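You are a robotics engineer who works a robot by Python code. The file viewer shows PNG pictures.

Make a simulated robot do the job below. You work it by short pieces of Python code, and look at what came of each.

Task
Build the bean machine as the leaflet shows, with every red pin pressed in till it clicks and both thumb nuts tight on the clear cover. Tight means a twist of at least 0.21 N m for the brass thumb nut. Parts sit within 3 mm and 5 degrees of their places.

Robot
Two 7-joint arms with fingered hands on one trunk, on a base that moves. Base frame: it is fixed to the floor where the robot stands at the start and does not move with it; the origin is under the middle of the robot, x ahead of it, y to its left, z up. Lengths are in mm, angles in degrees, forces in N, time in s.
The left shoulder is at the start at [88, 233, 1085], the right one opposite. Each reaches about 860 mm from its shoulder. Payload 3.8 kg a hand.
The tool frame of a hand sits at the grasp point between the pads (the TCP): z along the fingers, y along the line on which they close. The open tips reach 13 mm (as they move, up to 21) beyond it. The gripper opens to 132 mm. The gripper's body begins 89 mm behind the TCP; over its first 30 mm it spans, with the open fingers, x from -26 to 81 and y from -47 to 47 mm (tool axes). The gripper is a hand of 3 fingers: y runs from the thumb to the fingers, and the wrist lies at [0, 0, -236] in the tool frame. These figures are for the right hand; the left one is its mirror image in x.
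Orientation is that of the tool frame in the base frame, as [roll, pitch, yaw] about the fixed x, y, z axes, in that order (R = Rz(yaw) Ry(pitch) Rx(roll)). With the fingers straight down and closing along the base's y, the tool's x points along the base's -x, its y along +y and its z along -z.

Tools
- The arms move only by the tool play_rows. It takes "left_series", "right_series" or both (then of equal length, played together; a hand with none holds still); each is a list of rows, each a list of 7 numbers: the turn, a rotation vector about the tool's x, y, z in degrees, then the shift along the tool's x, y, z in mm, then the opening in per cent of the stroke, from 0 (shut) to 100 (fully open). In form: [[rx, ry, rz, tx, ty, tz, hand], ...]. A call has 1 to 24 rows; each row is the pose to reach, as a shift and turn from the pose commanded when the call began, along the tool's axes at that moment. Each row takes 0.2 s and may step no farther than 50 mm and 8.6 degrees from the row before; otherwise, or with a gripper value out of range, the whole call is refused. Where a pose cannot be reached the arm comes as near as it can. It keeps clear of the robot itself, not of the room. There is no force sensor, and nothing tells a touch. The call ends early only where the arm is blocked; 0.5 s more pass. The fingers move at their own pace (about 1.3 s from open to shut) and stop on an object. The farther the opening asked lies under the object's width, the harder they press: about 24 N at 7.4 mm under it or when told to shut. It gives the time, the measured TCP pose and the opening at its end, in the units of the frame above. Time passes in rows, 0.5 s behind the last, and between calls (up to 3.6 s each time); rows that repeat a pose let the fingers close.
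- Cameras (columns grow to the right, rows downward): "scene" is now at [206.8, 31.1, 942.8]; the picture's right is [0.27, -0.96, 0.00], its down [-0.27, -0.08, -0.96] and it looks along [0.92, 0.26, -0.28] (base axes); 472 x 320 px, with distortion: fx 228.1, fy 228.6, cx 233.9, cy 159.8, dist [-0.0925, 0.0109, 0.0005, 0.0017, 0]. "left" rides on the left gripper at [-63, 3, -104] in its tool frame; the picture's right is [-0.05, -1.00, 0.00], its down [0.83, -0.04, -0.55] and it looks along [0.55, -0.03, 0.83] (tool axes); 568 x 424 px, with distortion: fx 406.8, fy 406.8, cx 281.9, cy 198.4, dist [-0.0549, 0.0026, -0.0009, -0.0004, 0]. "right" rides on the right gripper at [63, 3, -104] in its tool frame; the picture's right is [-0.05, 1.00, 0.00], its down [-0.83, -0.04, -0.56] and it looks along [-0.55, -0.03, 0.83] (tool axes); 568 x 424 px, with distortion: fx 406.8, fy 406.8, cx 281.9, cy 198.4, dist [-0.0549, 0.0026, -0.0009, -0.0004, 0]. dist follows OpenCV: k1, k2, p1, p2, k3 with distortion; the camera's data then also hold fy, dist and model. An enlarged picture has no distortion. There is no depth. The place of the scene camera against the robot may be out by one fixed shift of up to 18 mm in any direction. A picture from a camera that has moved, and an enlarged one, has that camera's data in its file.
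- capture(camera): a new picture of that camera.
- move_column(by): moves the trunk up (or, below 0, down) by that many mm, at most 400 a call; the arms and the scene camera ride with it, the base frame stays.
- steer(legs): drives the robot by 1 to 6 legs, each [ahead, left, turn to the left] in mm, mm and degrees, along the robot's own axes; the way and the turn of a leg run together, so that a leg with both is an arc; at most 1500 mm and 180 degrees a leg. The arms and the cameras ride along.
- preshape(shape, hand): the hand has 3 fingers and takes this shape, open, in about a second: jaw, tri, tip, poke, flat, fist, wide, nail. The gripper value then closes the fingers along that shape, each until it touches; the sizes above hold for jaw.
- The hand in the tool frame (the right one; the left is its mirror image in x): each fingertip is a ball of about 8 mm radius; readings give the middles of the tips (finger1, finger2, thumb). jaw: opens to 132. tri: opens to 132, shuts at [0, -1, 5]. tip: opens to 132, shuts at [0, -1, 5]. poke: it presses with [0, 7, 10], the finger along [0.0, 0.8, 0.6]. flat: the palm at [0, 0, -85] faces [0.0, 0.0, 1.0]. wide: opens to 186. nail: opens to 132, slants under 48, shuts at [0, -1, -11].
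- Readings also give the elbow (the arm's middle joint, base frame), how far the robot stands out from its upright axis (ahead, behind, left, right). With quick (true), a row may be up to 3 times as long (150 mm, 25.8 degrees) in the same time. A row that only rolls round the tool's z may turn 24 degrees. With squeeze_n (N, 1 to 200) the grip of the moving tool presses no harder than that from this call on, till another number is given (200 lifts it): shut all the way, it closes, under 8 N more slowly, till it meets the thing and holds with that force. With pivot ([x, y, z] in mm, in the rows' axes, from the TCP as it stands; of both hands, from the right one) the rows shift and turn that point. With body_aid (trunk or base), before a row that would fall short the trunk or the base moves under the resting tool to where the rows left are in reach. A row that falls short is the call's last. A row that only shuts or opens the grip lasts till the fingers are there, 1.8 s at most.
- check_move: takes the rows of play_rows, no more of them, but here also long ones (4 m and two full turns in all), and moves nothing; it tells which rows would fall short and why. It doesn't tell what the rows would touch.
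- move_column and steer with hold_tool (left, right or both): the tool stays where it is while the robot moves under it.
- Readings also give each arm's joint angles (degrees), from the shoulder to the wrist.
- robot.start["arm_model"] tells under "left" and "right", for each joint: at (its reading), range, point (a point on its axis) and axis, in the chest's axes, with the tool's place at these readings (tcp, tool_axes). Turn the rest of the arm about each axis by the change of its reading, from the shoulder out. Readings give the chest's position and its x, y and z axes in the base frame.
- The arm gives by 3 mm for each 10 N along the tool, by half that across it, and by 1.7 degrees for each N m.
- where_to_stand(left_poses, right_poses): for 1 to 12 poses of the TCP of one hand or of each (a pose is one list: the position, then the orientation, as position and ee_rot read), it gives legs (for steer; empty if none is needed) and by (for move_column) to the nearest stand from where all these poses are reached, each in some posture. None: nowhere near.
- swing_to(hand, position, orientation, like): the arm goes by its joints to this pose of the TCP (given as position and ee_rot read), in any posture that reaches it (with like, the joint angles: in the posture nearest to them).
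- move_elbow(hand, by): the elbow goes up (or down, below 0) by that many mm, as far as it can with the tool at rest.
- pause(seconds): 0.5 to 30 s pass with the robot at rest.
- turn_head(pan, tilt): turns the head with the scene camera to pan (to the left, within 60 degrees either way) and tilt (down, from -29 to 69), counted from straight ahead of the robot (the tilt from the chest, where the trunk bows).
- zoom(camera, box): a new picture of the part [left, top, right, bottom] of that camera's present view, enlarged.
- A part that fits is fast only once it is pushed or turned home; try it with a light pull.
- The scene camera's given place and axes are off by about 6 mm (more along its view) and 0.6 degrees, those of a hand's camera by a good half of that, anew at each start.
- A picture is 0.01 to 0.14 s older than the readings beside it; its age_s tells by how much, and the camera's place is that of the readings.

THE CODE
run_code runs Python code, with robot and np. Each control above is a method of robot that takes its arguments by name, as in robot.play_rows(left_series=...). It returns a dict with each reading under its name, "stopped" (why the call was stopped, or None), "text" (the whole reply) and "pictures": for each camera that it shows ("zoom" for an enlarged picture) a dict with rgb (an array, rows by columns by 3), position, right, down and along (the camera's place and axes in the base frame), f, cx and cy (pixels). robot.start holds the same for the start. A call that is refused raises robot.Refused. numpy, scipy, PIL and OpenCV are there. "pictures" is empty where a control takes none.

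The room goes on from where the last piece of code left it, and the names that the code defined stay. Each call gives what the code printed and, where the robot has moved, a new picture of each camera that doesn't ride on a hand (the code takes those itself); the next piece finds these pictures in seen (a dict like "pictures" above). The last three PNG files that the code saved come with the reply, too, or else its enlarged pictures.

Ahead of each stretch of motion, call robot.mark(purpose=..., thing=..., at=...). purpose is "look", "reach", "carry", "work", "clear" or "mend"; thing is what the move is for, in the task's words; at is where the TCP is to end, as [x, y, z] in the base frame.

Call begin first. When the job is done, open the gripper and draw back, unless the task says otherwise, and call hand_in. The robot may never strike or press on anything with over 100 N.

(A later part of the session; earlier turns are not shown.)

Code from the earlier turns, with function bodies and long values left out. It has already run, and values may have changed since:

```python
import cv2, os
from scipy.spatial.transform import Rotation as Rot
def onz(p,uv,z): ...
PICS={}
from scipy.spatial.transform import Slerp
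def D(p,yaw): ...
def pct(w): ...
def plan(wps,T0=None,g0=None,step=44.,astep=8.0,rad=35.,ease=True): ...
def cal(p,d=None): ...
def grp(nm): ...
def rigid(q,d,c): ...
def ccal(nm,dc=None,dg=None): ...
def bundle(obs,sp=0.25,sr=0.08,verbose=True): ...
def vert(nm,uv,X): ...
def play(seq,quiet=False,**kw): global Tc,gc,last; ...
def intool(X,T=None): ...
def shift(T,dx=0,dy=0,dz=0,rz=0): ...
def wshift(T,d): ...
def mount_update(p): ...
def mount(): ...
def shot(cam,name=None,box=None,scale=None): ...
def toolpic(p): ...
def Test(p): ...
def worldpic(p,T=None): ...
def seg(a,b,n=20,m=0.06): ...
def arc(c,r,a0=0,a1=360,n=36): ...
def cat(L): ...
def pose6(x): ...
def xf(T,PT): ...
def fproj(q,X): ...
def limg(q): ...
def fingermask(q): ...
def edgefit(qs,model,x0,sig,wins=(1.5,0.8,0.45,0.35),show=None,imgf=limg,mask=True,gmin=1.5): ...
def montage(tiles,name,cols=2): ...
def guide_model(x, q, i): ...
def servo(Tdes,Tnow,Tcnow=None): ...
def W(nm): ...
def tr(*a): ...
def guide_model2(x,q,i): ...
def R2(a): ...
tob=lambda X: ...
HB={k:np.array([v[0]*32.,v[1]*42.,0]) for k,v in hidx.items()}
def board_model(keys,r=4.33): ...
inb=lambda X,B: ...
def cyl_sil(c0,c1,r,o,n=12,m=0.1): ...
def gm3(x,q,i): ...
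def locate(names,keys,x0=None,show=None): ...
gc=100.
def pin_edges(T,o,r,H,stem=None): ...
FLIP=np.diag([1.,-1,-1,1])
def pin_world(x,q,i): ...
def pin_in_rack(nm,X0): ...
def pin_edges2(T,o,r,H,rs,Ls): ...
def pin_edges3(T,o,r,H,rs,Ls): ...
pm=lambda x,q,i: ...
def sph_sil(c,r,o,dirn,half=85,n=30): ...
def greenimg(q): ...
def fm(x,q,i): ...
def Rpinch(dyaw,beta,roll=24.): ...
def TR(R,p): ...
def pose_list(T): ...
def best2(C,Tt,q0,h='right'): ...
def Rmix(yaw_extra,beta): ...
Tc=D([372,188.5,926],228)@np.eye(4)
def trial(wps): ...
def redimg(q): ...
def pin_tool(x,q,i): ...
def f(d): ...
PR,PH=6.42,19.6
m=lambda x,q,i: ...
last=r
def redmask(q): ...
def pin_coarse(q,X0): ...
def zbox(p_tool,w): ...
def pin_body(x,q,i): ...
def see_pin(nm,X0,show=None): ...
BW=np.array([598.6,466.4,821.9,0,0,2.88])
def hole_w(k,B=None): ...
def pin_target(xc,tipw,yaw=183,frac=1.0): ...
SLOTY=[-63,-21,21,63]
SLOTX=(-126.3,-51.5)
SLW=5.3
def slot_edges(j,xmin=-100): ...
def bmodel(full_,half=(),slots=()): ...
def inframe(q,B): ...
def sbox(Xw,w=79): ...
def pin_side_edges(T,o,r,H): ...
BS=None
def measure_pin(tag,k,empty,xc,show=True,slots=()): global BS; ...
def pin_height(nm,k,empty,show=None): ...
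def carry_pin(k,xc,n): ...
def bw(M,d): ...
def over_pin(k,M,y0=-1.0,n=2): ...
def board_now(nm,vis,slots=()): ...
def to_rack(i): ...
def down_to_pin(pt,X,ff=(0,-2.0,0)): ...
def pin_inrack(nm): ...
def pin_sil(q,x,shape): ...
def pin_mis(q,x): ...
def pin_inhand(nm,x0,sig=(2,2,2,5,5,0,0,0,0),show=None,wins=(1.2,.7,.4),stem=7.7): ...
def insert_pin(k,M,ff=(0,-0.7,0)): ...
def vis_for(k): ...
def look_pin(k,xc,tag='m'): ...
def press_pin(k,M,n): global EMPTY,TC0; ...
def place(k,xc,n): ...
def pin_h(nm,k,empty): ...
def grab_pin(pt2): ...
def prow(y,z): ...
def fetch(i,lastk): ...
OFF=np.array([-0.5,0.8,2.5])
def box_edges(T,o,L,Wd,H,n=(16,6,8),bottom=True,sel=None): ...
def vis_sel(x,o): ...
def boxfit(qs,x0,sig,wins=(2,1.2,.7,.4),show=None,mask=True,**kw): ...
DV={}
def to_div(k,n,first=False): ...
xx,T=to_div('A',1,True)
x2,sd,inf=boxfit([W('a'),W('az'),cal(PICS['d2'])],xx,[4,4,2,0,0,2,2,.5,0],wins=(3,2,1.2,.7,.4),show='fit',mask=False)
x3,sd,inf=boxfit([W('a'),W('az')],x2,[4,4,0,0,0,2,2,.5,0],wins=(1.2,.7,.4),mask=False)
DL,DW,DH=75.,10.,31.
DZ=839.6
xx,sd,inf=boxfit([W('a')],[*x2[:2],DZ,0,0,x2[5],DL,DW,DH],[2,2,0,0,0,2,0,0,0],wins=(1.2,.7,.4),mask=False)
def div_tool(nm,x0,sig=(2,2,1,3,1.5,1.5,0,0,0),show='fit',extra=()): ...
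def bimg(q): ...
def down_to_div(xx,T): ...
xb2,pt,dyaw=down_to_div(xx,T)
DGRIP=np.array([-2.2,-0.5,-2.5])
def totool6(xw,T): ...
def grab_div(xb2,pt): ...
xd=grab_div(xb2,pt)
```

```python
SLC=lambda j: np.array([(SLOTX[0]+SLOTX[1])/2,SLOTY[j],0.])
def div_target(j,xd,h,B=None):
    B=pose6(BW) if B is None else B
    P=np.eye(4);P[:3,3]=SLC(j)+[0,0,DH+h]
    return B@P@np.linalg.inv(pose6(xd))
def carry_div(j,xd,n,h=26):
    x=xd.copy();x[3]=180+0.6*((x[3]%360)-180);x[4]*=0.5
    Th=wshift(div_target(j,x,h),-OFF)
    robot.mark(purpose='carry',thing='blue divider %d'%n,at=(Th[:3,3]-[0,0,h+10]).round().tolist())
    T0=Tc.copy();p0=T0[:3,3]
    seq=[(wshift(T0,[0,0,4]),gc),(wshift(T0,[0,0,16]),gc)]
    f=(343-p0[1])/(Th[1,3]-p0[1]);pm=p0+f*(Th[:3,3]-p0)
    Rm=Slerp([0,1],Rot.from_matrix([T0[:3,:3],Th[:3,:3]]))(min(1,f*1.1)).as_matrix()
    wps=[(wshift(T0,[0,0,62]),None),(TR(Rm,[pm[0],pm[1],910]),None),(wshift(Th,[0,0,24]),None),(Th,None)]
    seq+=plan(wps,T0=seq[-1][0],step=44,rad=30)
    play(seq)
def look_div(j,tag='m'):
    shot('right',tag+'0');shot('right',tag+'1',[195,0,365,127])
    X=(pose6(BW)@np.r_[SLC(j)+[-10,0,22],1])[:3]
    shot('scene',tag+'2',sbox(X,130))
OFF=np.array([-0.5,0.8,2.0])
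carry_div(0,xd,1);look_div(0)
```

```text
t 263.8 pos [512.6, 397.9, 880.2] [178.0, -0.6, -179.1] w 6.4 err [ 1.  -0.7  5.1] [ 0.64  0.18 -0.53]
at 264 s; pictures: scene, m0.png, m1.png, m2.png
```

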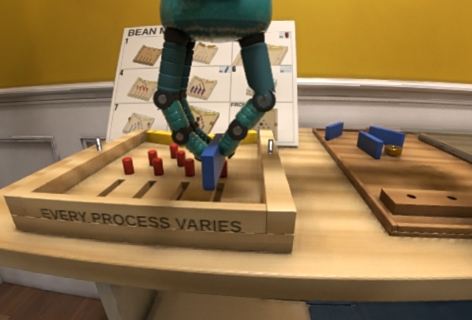

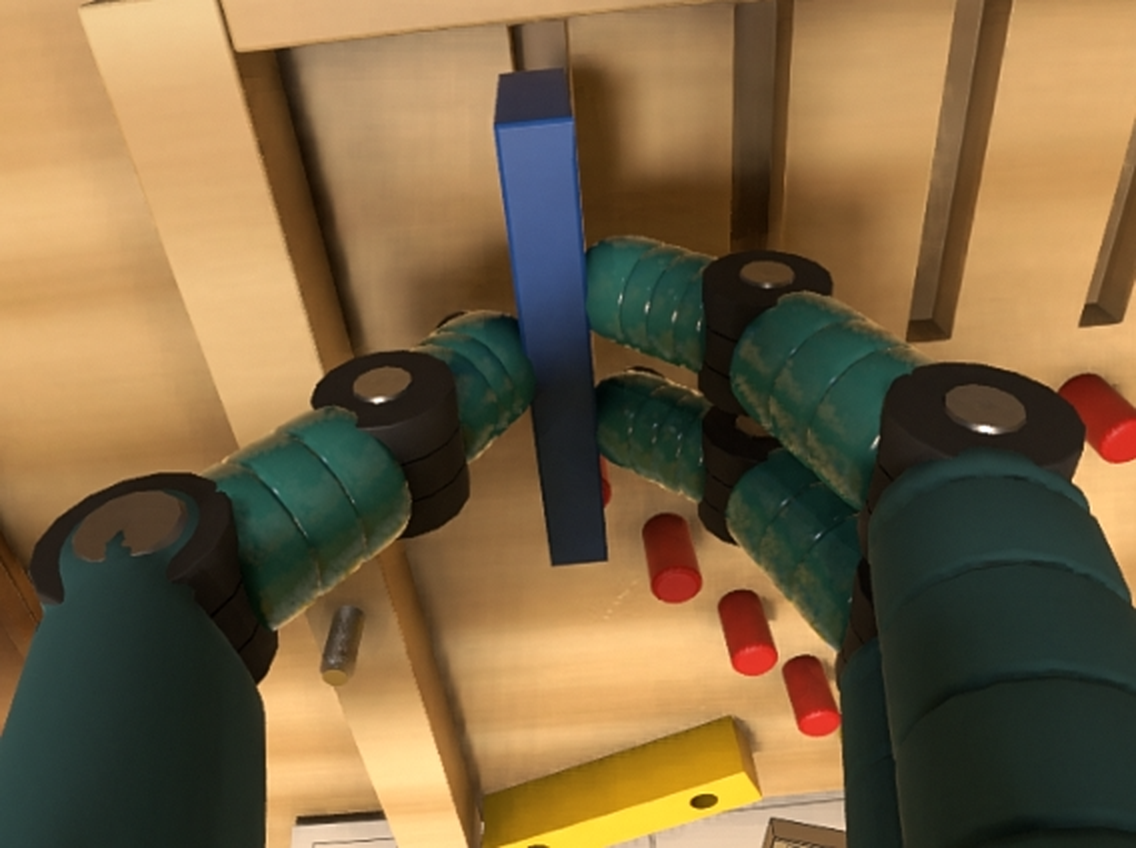

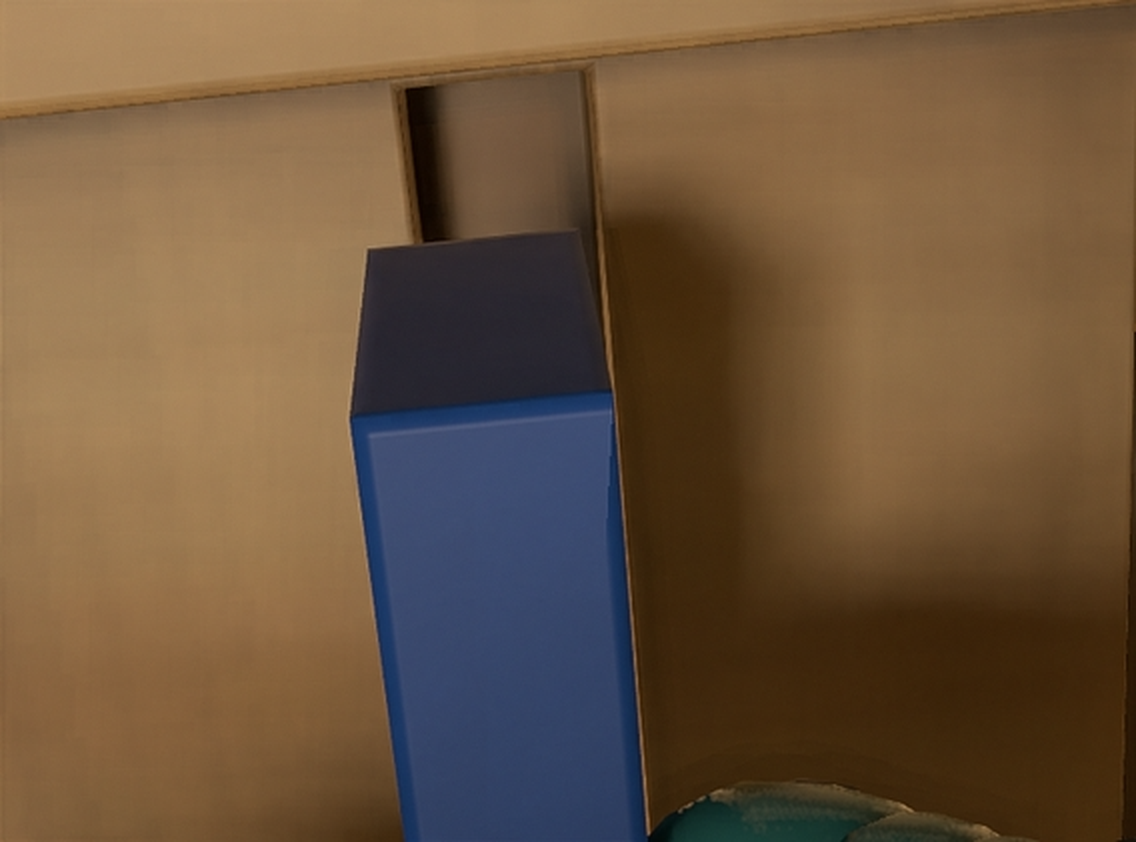

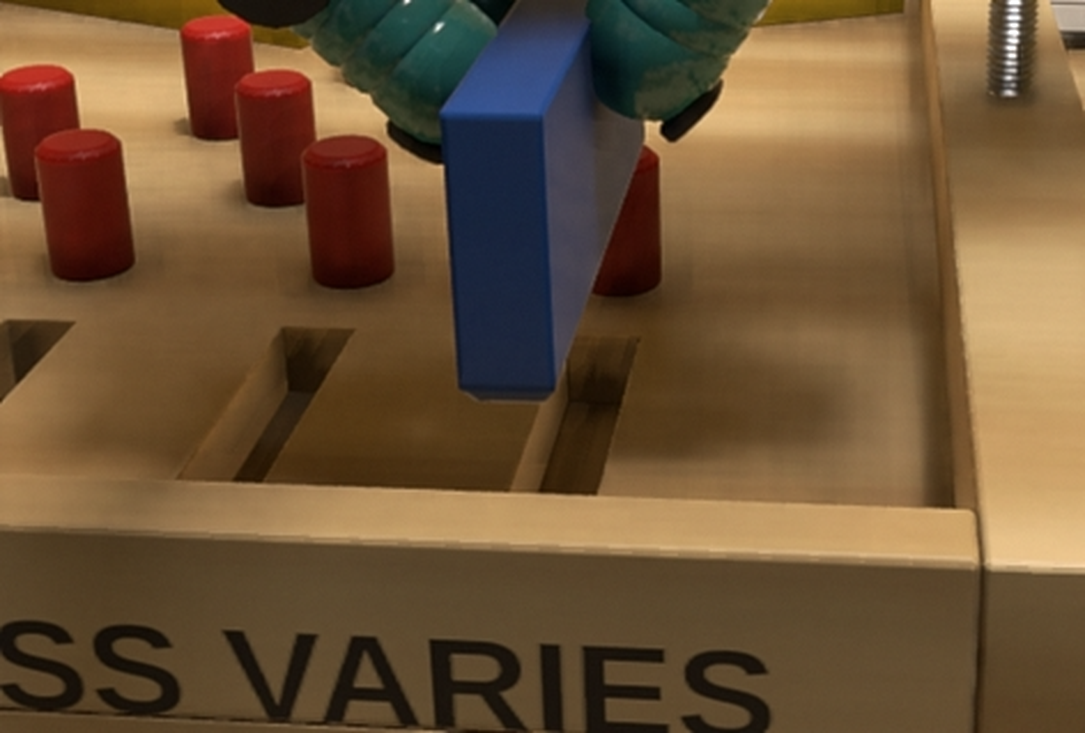

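```python
def handmask(q):
    im=q['rgb'].astype(int);g=fingermask(q)
    grey=((abs(im[...,0]-im[...,1])<0.22*im[...,1]+4)&(im.max(2)<85)&(im[...,2]>0.6*im[...,0])).astype(np.uint8)
    k=max(3,int(q['f']/100))|1
    grey=cv2.dilate(cv2.morphologyEx(grey,cv2.MORPH_OPEN,np.ones((5,5),np.uint8)),np.ones((2*k+1,2*k+1),np.uint8))>0
    return g|grey
def box_sil(q,P,L=None,Wd=None,H=None,grow=0.8):
    L,Wd,H=(L or DL)/2+grow,(Wd or DW)/2+grow,(H or DH)
    C=np.array([[sx*L,sy*Wd,z] for sx in(-1,1) for sy in(-1,1) for z in(grow,-H-grow)])@P[:3,:3].T+P[:3,3]
    mm=np.zeros(q['rgb'].shape[:2],np.uint8);cv2.fillConvexPoly(mm,cv2.convexHull(fproj(q,C).round().astype(np.int32)),1);return mm>0
def board_pts(o,slots,pins,filled=(),xmin=None):
    E=[]
    for j in slots:
        y=SLOTY[j];x0=SLOTX[0] if xmin is None else xmin
        E+=[seg((SLOTX[1],y-SLW,0),(SLOTX[1],y+SLW,0),6,.15),seg((x0,y-SLW,0),(SLOTX[1],y-SLW,0),16),seg((x0,y+SLW,0),(SLOTX[1],y+SLW,0),16)]
    for k in pins:
        P=pose6([*HB[k],0,0,0])@FLIP;e=pin_edges(P,o,PR,PH);E.append((e[0][::3],e[1][::3]))
    return cat(E)
def board_fit2(qs,x0,sig,slots,pins,occl=(),show=None,wins=(2.5,1.3,.7,.4),xmin=None,extra=None):
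    B=pose6(x0);bases=[]
    for q in qs:
        P,Tn=board_pts(inb(q['position'],B),slots,pins,xmin=xmin)
        if extra is not None: P,Tn=cat([(P,Tn),extra])
        m=handmask(q) if q['cam']=='right' else fingermask(q)
        for Pw in occl: m=m|box_sil(q,Pw,grow=1.5)
        uv=fproj(q,P@B[:3,:3].T+B[:3,3]).round().astype(int);H_,W_=m.shape
        ok=(uv[:,0]>=0)&(uv[:,0]<W_)&(uv[:,1]>=0)&(uv[:,1]<H_);ok[ok]=~m[uv[ok,1],uv[ok,0]]
        if not ok.any(): ok[0]=True
        bases.append((P[ok],Tn[ok]))
    return edgefit(qs,lambda x,q,i: xf(pose6(x),bases[i]),x0,sig,wins=wins,show=show,mask=False)
def euler6(P,rest=()): return np.r_[P[:3,3],Rot.from_matrix(P[:3,:3]).as_euler('xyz',degrees=True),rest]
def slotP(j):
    P=np.eye(4);P[:3,3]=SLC(j)+[0,0,21];return P
def measure_div(tag,j,xd,filled=()):
    global BS
    T=Test(PICS[tag+'0'])
    xd2,sd,inf=div_tool(tag+'0',xd,sig=(1.5,1.5,.5,3,1,1.5,0,0,0),show=None)
    Pw=T@pose6(xd2);occ=[Pw]+[pose6(BW)@slotP(i) for i in filled]
    sl=[i for i in range(4) if i not in filled]
    xb,sd,infb=board_fit2([W(tag+'0'),W(tag+'1')],BW+[.4,.3,0,0,0,0],[2,2,.8,.12,.12,.15],sl,list(HB),occ,show='fitb')
    Bh=pose6(xb);Pb=np.linalg.inv(Bh)@Pw
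    qs_=cal(PICS[tag+'2'])
    xs,sd,infs=board_fit2([qs_],BS,[2,2,2,.12,.12,.15],sl,[k for k in HB if k.startswith('h3')],occ,xmin=-85)
    Bs=pose6(xs)
    qq=[inframe(W(tag+'0'),Bh),inframe(qs_,Bs)]
    x0=euler6(Pb,[DL,DW,DH])
    xj,sd,infj=boxfit(qq,x0,[1,1,1,2,1,.5,0,0,0],wins=(1.5,.8,.4),show='fit',mask=False,imgf=bimg)
    Pj=pose6(xj);bot=(Pj@[0,0,-DH,1])[:3]-SLC(j);both=(Pb@[0,0,-DH,1])[:3]-SLC(j)
    print(tag,'board',xb,infb,'scene',xs,infs,'\n inhand',xd2[:6],inf,'\n hand bot',both,x0[3:6],'joint bot',bot,xj[3:6],infj)
    return dict(Bh=Bh,Pj=Pj,bot=bot,xd=xd2,T=T,ang=xj[3:6],both=both)
M=measure_div('m',0,xd)
```

```text
m board [598.98 466.32 821.66  -0.04  -0.01   2.89] (193, 0.137) scene [599.45 466.8  822.46  -0.01  -0.22   2.84] (145, 0.096) 
 inhand [ -1.75  -0.5   -2.02 177.44   1.13 178.29] (58, 0.073) 
 hand bot [ 0.75 -1.56 29.04] [-0.53 -0.56 -0.34] joint bot [ 0.57 -1.61 29.29] [-0.59 -0.35 -0.24] (98, 0.135)
at 264 s; pictures: fitb.png, fit.png
```

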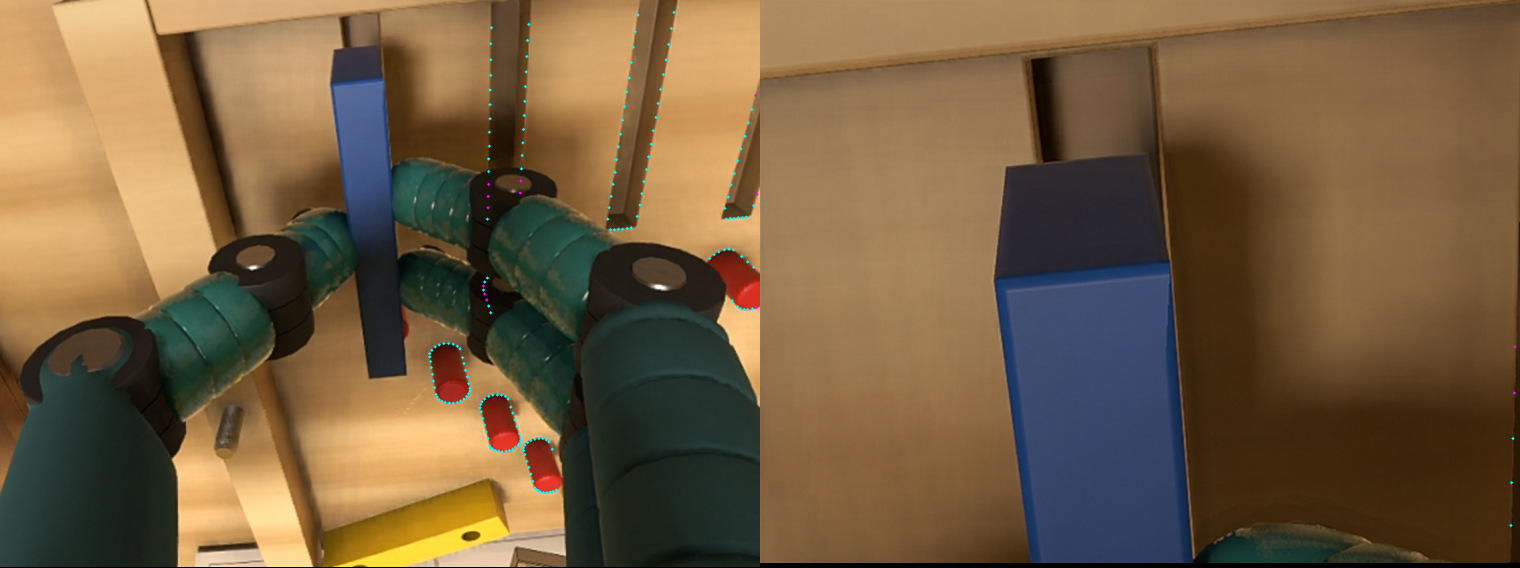

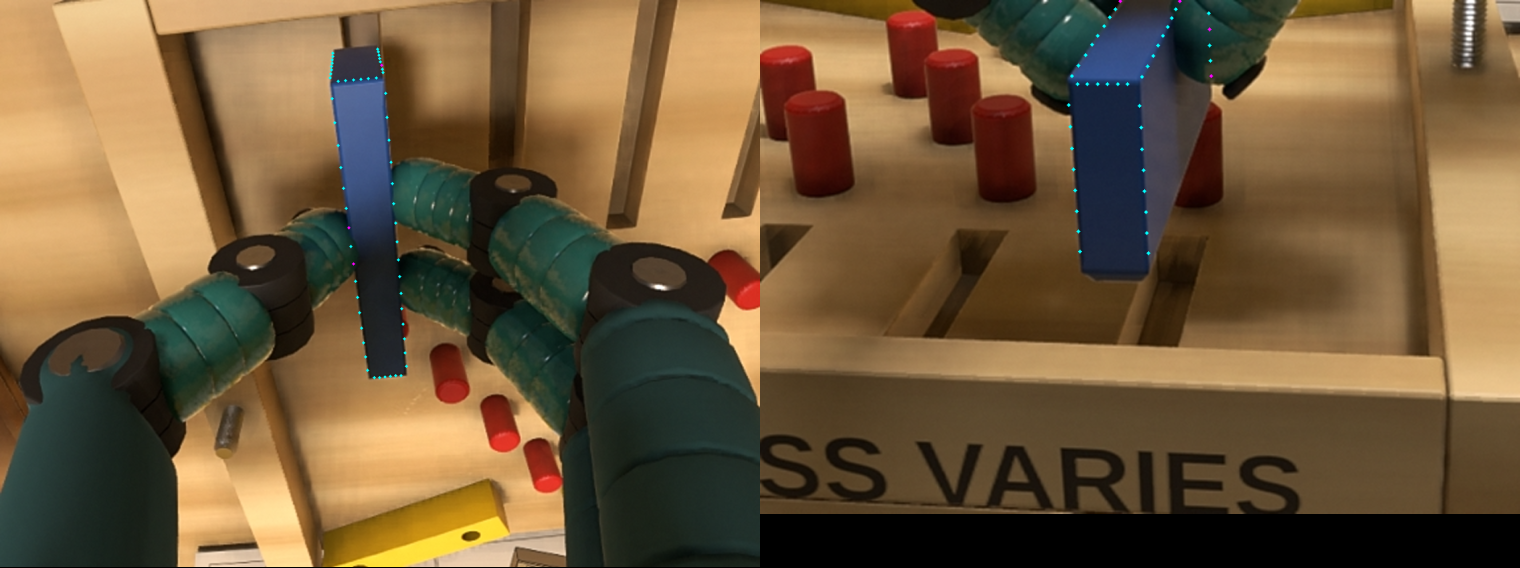

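```python
q=inframe(W('m1'),M['Bh'])
print([onz(q,np.array(u)/2,0).round(2) for u in [(408,88),(583,70),(391,83),(596,62),(418,240)]], onz(q,np.array((500,66))/2,21.4))
def div_goto(M,j,h,ff=(0,0,0),rot=True):
    P=np.eye(4);P[:3,3]=SLC(j)+[0,0,DH+h]+np.array(ff)
    Pj=M['Pj'].copy()
    if not rot: P[:3,:3]=Pj[:3,:3];P[:3,3]=Pj[:3,3]-M['bot']+[0,0,h]+np.array(ff)
    Tdes=M['Bh']@P@np.linalg.inv(Pj)@np.linalg.inv(M['Bh'])@M['T']
    return servo(Tdes,M['T'])
T1=div_goto(M,0,2.5,ff=(0,-0.3,0))
play([(wshift(T1,[0,0,18]),gc),(wshift(T1,[0,0,6]),gc),(T1,gc)])
look_div(0);M=measure_div('m',0,M['xd'])
```

```text
[array([-128.26,  -67.55,    0.  ]), array([-128.25,  -57.66,    0.  ]), array([-128.6 ,  -68.47,    0.  ]), array([-128.59,  -56.89,    0.  ]), array([-120.18,  -67.98,    0.  ])] [-131.87  -62.23   21.4 ]
t 264.8 pos [510.9, 400.9, 851.9] [177.5, -0.8, -178.5] w 6.4 err [-0.3  1.3  3.6] [ 0.55  0.02 -0.18]
m board [598.96 466.64 821.54  -0.02   0.06   2.94] (166, 0.12) scene [599.3  466.61 822.51  -0.03  -0.19   2.84] (87, 0.11) 
 inhand [ -1.74  -0.6   -2.42 177.25   1.47 178.49] (58, 0.073) 
 hand bot [-0.3   0.08  1.45] [-0.21 -0.8  -0.08] joint bot [-0.8   0.41  0.96] [0.35 0.09 0.11] (108, 0.119)
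at 265 s; pictures: scene, m2.png, fitb.png, fit.png
```

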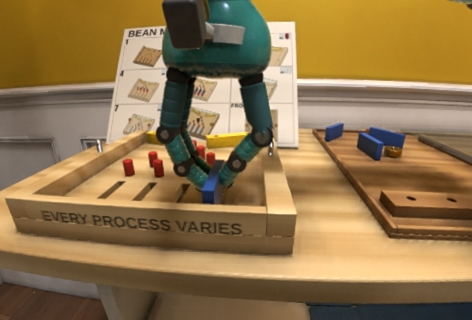

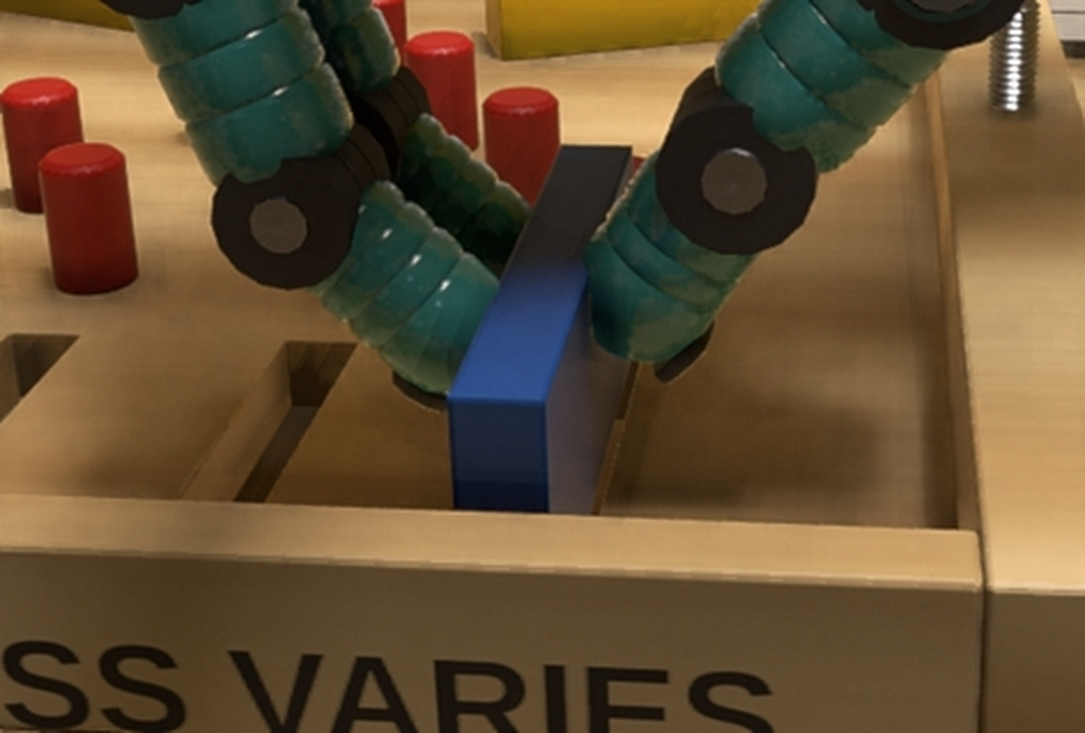

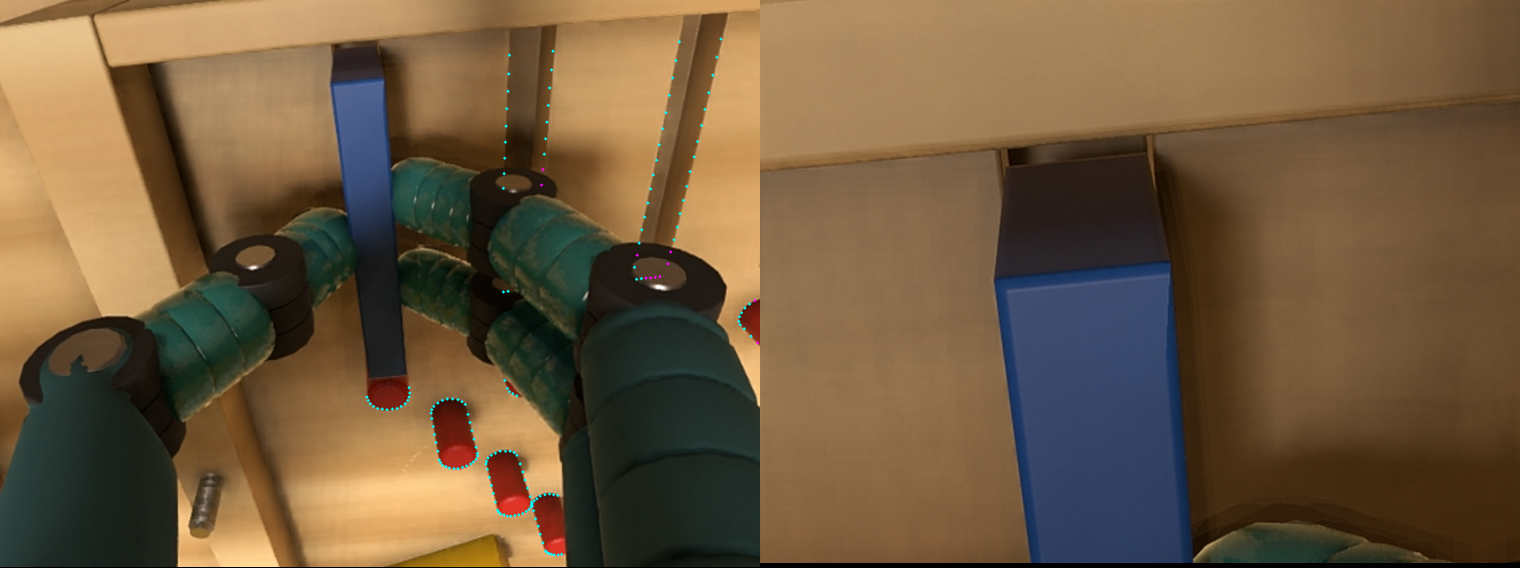

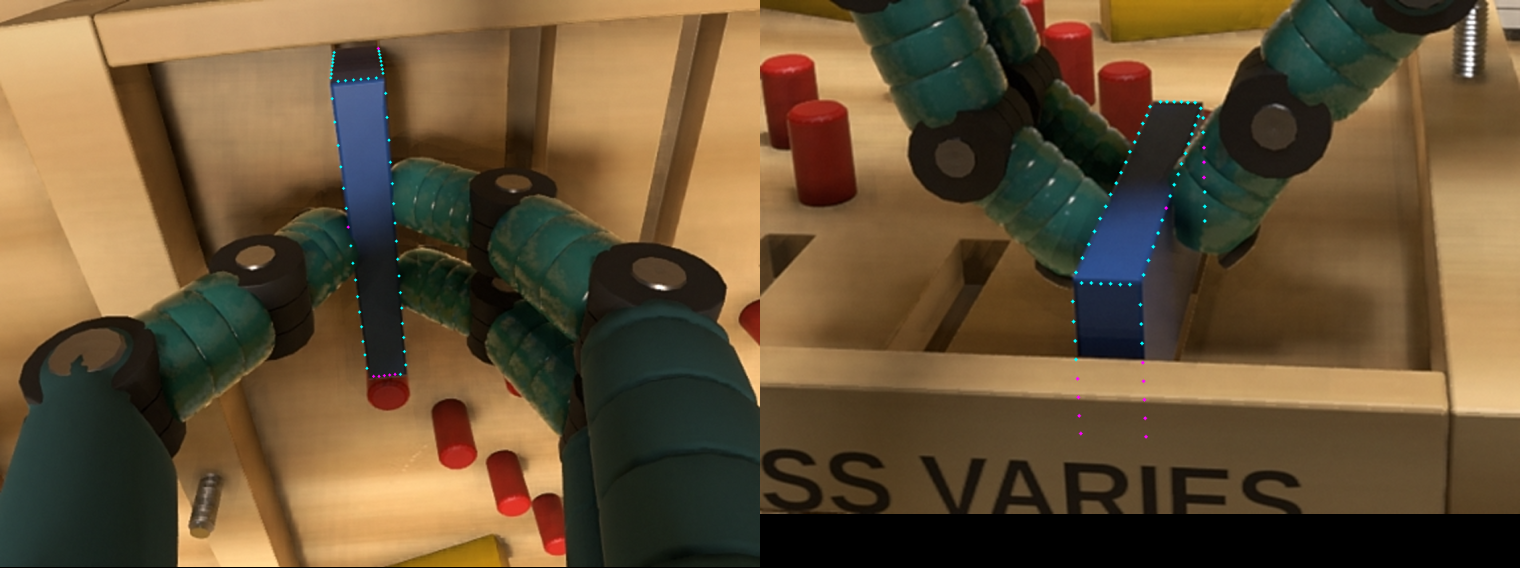

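```python
SLOTX=(-128.2,-51.5)
T1=wshift(Tc,bw(M,[-0.3,-0.2,0]))
play([(wshift(T1,[0,0,-2]),gc),(wshift(T1,[0,0,-6]),gc),(wshift(T1,[0,-0.2,-10.5]),gc),(wshift(T1,[0,-0.4,-13.5]),gc)])
look_div(0,'n');M2=measure_div('n',0,M['xd'])
```

```text
t 265.9 pos [510.7, 400.3, 839.7] [177.5, -0.6, -178.6] w 6.4 err [-0.2  1.4  4.9] [ 0.56 -0.18 -0.28]
n board [599.25 466.57 821.37  -0.02   0.07   2.92] (153, 0.136) scene [599.81 466.9  822.53  -0.11  -0.2    2.95] (91, 0.122) 
 inhand [ -1.9   -0.47  -2.51 176.1    2.08 178.59] (59, 0.088) 
 hand bot [  0.75  -0.79 -10.  ] [-1.32 -1.63 -0.24] joint bot [  0.62  -1.09 -10.51] [-1.76 -1.24 -0.46] (109, 0.097)
at 266 s; pictures: scene, n2.png, fitb.png, fit.png
```

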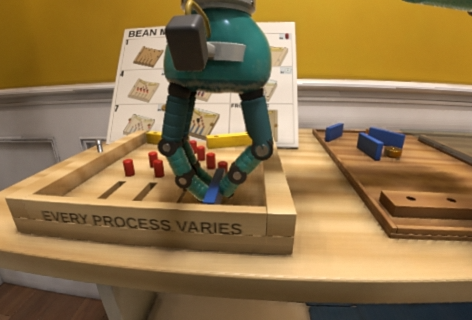

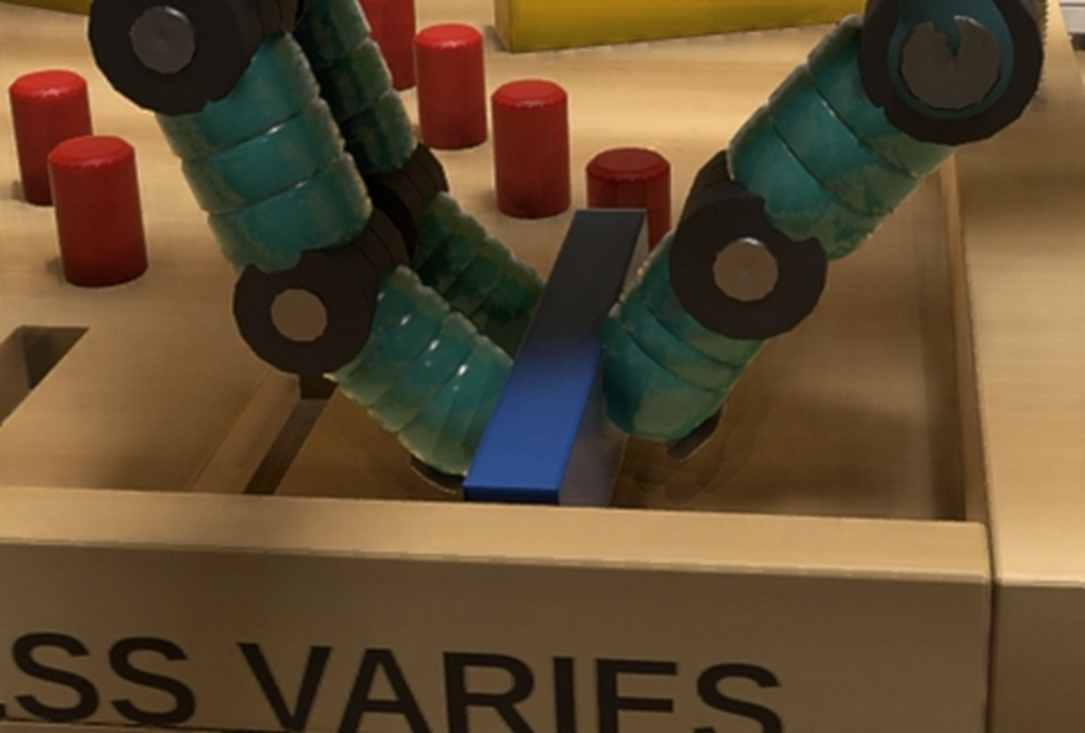

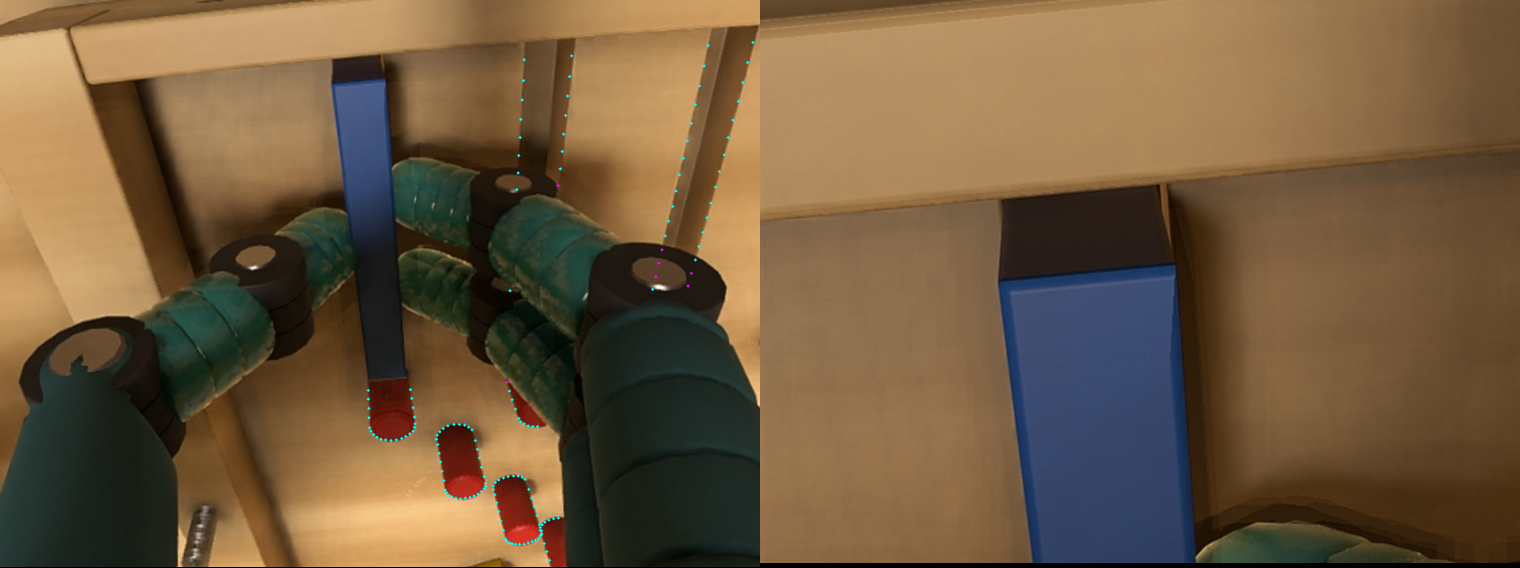

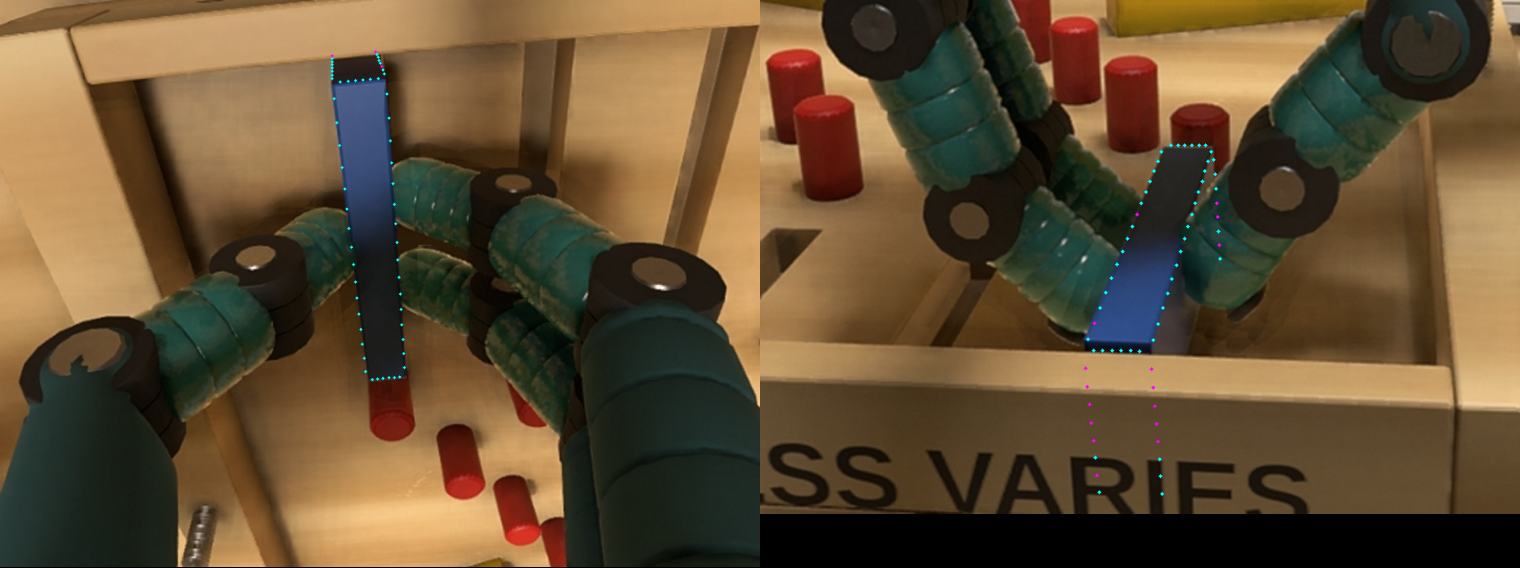

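```python
play([(wshift(Tc,[0,-0.4,-2]),gc)])
DV['B']=np.array([732.2,158.7,DZ,0,0,3.1,DL,DW,DH]);DV['C']=np.array([795,99,DZ,0,0,32.2,DL,DW,DH]);DV['D']=np.array([834,194,DZ,0,0,-38.2,DL,DW,DH])
def release_div(n):
    robot.mark(purpose='clear',thing='blue divider %d'%n,at=(Tc[:3,3]+[0,0,50]).round().tolist())
    T0=wshift(Tc,[0,0.6,3])
    play([(T0,pct(12)),(T0,pct(19))],squeeze_n=200,quiet=True)
def to_div(k,n):
    x=DV[k];yaw=180+x[5]
    Th=shift(D([x[0],x[1],872],yaw),2.2,0.5,0);Th[:3,3]+=[2.5,-0.5,0]
    robot.mark(purpose='reach',thing='blue divider %d'%n,at=[round(x[0]),round(x[1]),837])
    p0=Tc[:3,3].copy();f=(343-p0[1])/(Th[1,3]-p0[1]);pm=p0+f*(Th[:3,3]-p0)
    seq=[(wshift(Tc,[0,0,10]),gc)]
    wps=[(D([p0[0],p0[1],888],183),None),(D([pm[0],pm[1],902],183+f*(yaw-183)),pct(22)),(wshift(Th,[0,0,22]),None),(Th,None)]
    play(seq+plan(wps,T0=seq[0][0],g0=gc,step=46,rad=35))
    shot('right','a')
    xx,sd,inf=boxfit([W('a')],[*x[:6],DL,DW,DH],[5,5,.4,0,0,3,0,0,0],wins=(6,4,2.5,1.2,.7,.4),show='fit',mask=False,imgf=bimg)
    T=Test(PICS['a']);print(k,xx,inf,'tool',intool(xx[:3],T))
    return xx,T
release_div(1)
xx,T=to_div('B',2)
shot('scene','q',sbox((pose6(BW)@np.r_[SLC(0)+[0,20,15],1])[:3],130))
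```

```text
t 266.4 pos [509.9, 398.9, 840.0] [177.2, -0.5, -178.7] w 6.7 err [-1.   0.4  7.2] [ 0.86 -0.27 -0.38]
t 270.1 pos [732.9, 158.1, 874.4] [179.5, -0.2, -177.4] w 21.4 err [ 0.4 -0.5  2.4] [ 0.49  0.22 -0.5 ]
B [734.51 158.86 839.75   0.     0.     3.11  75.    10.    31.  ] (60, 0.097) tool [-1.44  0.44 33.99]
at 270 s; pictures: scene, a.png, fit.png, q.png
```

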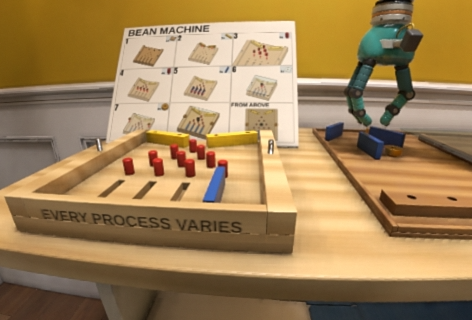

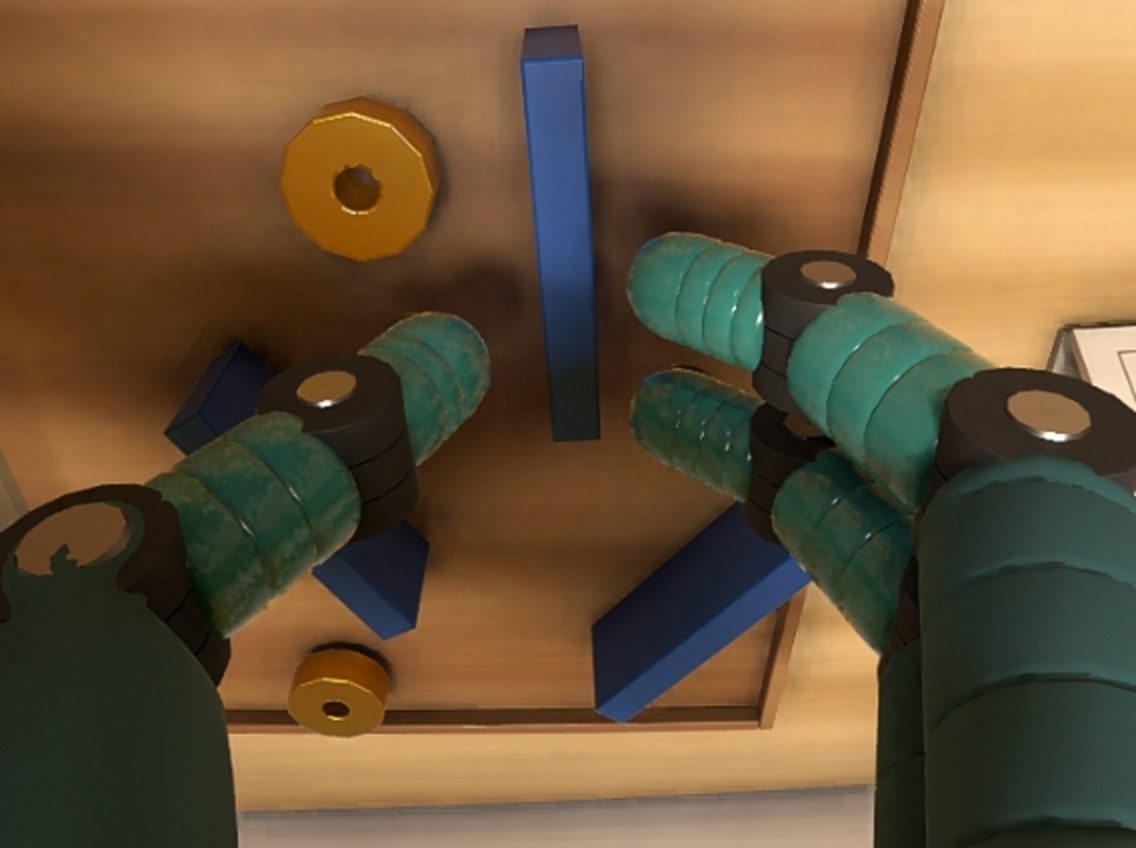

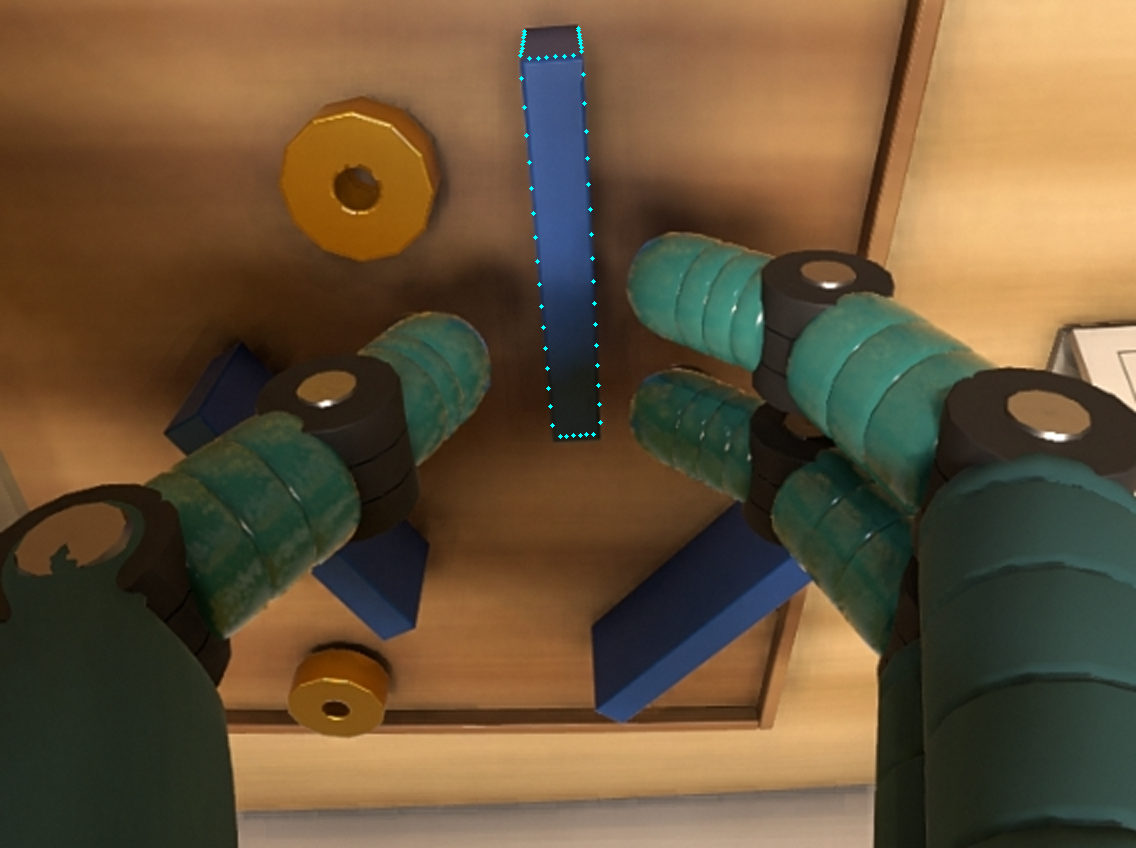

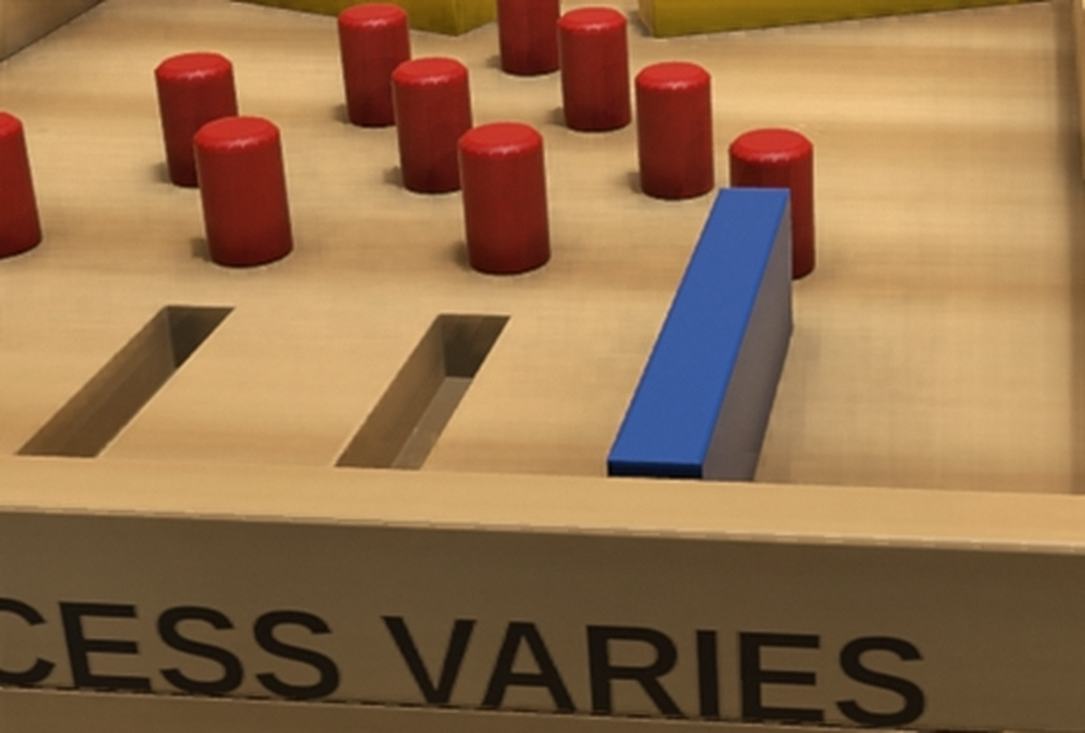

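```python
PICS['trayB']=PICS['a']
shot('right','nut1z',[125,35,250,140]);shot('right','nut2z',[120,305,220,385])
for k in 'CD':
    xk,sd,inf=boxfit([W('a'),cal(PICS['d1'])],DV[k],[6,6,.4,0,0,3,0,0,0],wins=(6,4,3,2,1.2,.7),mask=True,imgf=bimg);print(k,xk,inf);DV[k]=xk
def down_to_div(xx,T):
    pt=intool(xx[:3],T);d=pt-DGRIP
    dyaw=(xx[5]+180-np.degrees(np.arctan2(T[1,0],T[0,0]))+180)%360-180
    Tg=shift(Tc,d[0],d[1],d[2],-dyaw)
    play(plan([(shift(Tc,d[0],d[1],13,-dyaw),None),(Tg,None)],step=20,rad=8))
    shot('right','b');T=Test(PICS['b'])
    x2,sd,inf=boxfit([W('b')],xx,[2,2,0.5,0,0,1.5,0,0,0],wins=(2.5,1.5,.8,.4),mask=False,imgf=bimg)
    pt=intool(x2[:3],T);dyaw=(x2[5]+180-np.degrees(np.arctan2(T[1,0],T[0,0]))+180)%360-180
    print(x2,inf,'tool',pt,'dyaw',dyaw)
    assert np.linalg.norm(pt-DGRIP)<4.5 and inf[0]>45 and abs(dyaw)<2
    return x2,pt,dyaw
xb2,pt,dyaw=down_to_div(xx,T)
xd=grab_div(xb2,pt)
assert np.linalg.norm(xd[:3]-DGRIP)<3.5 and abs(xd[3]%360-180)<6
OFF=np.array([0,0.5,3.5])
carry_div(1,xd,2,h=25);look_div(1);M=measure_div('m',1,xd,filled=(0,))
```

```text
C [801.08  96.19 838.64   0.     0.    31.46  75.    10.    31.  ] (99, 0.177)
D [841.58 191.94 838.31   0.     0.   -37.63  75.    10.    31.  ] (110, 0.383)
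t 271.2 pos [731.4, 158.9, 836.8] [179.5, 0.0, -176.9] w 21.4 err [-0.3 -0.6  1.3] [ 0.5   0.03 -0.51]
[735.21 159.44 840.3    0.     0.     2.92  75.    10.    31.  ] (60, 0.085) tool [-4.18  0.44 -3.65] dyaw -0.09695594832328425
t 273.0 pos [731.4, 158.9, 836.6] [179.5, 0.0, -176.9] w 9.2 err [-0.7 -1.3  0.9] [ 0.5   0.03 -0.51]
gripped [  -4.46   -0.44   -3.82  177.18    0.7  -182.46] (58, 0.046) [[11.4, 10.6, 5.4], [-12.5, 12.0, 4.8], [0.7, -12.5, 2.7]]
t 276.0 pos [503.6, 441.6, 871.7] [177.8, -0.5, 180.0] w 8.3 err [-1.8  0.7  1.1] [ 0.52  0.08 -0.43]
m board [599.05 466.46 820.92  -0.01   0.04   2.85] (250, 0.147) scene [599.84 466.92 822.36  -0.01  -0.17   2.86] (160, 0.116) 
 inhand [  -4.25    0.15   -4.2   176.86    1.19 -181.4 ] (58, 0.073) 
 hand bot [-1.75 -0.5  23.91] [-0.92 -0.75 -1.57] joint bot [-2.18 -0.79 24.44] [-1.16 -0.3  -1.88] (106, 0.099)
at 276 s; pictures: scene, m2.png, fitb.png, fit.png
```

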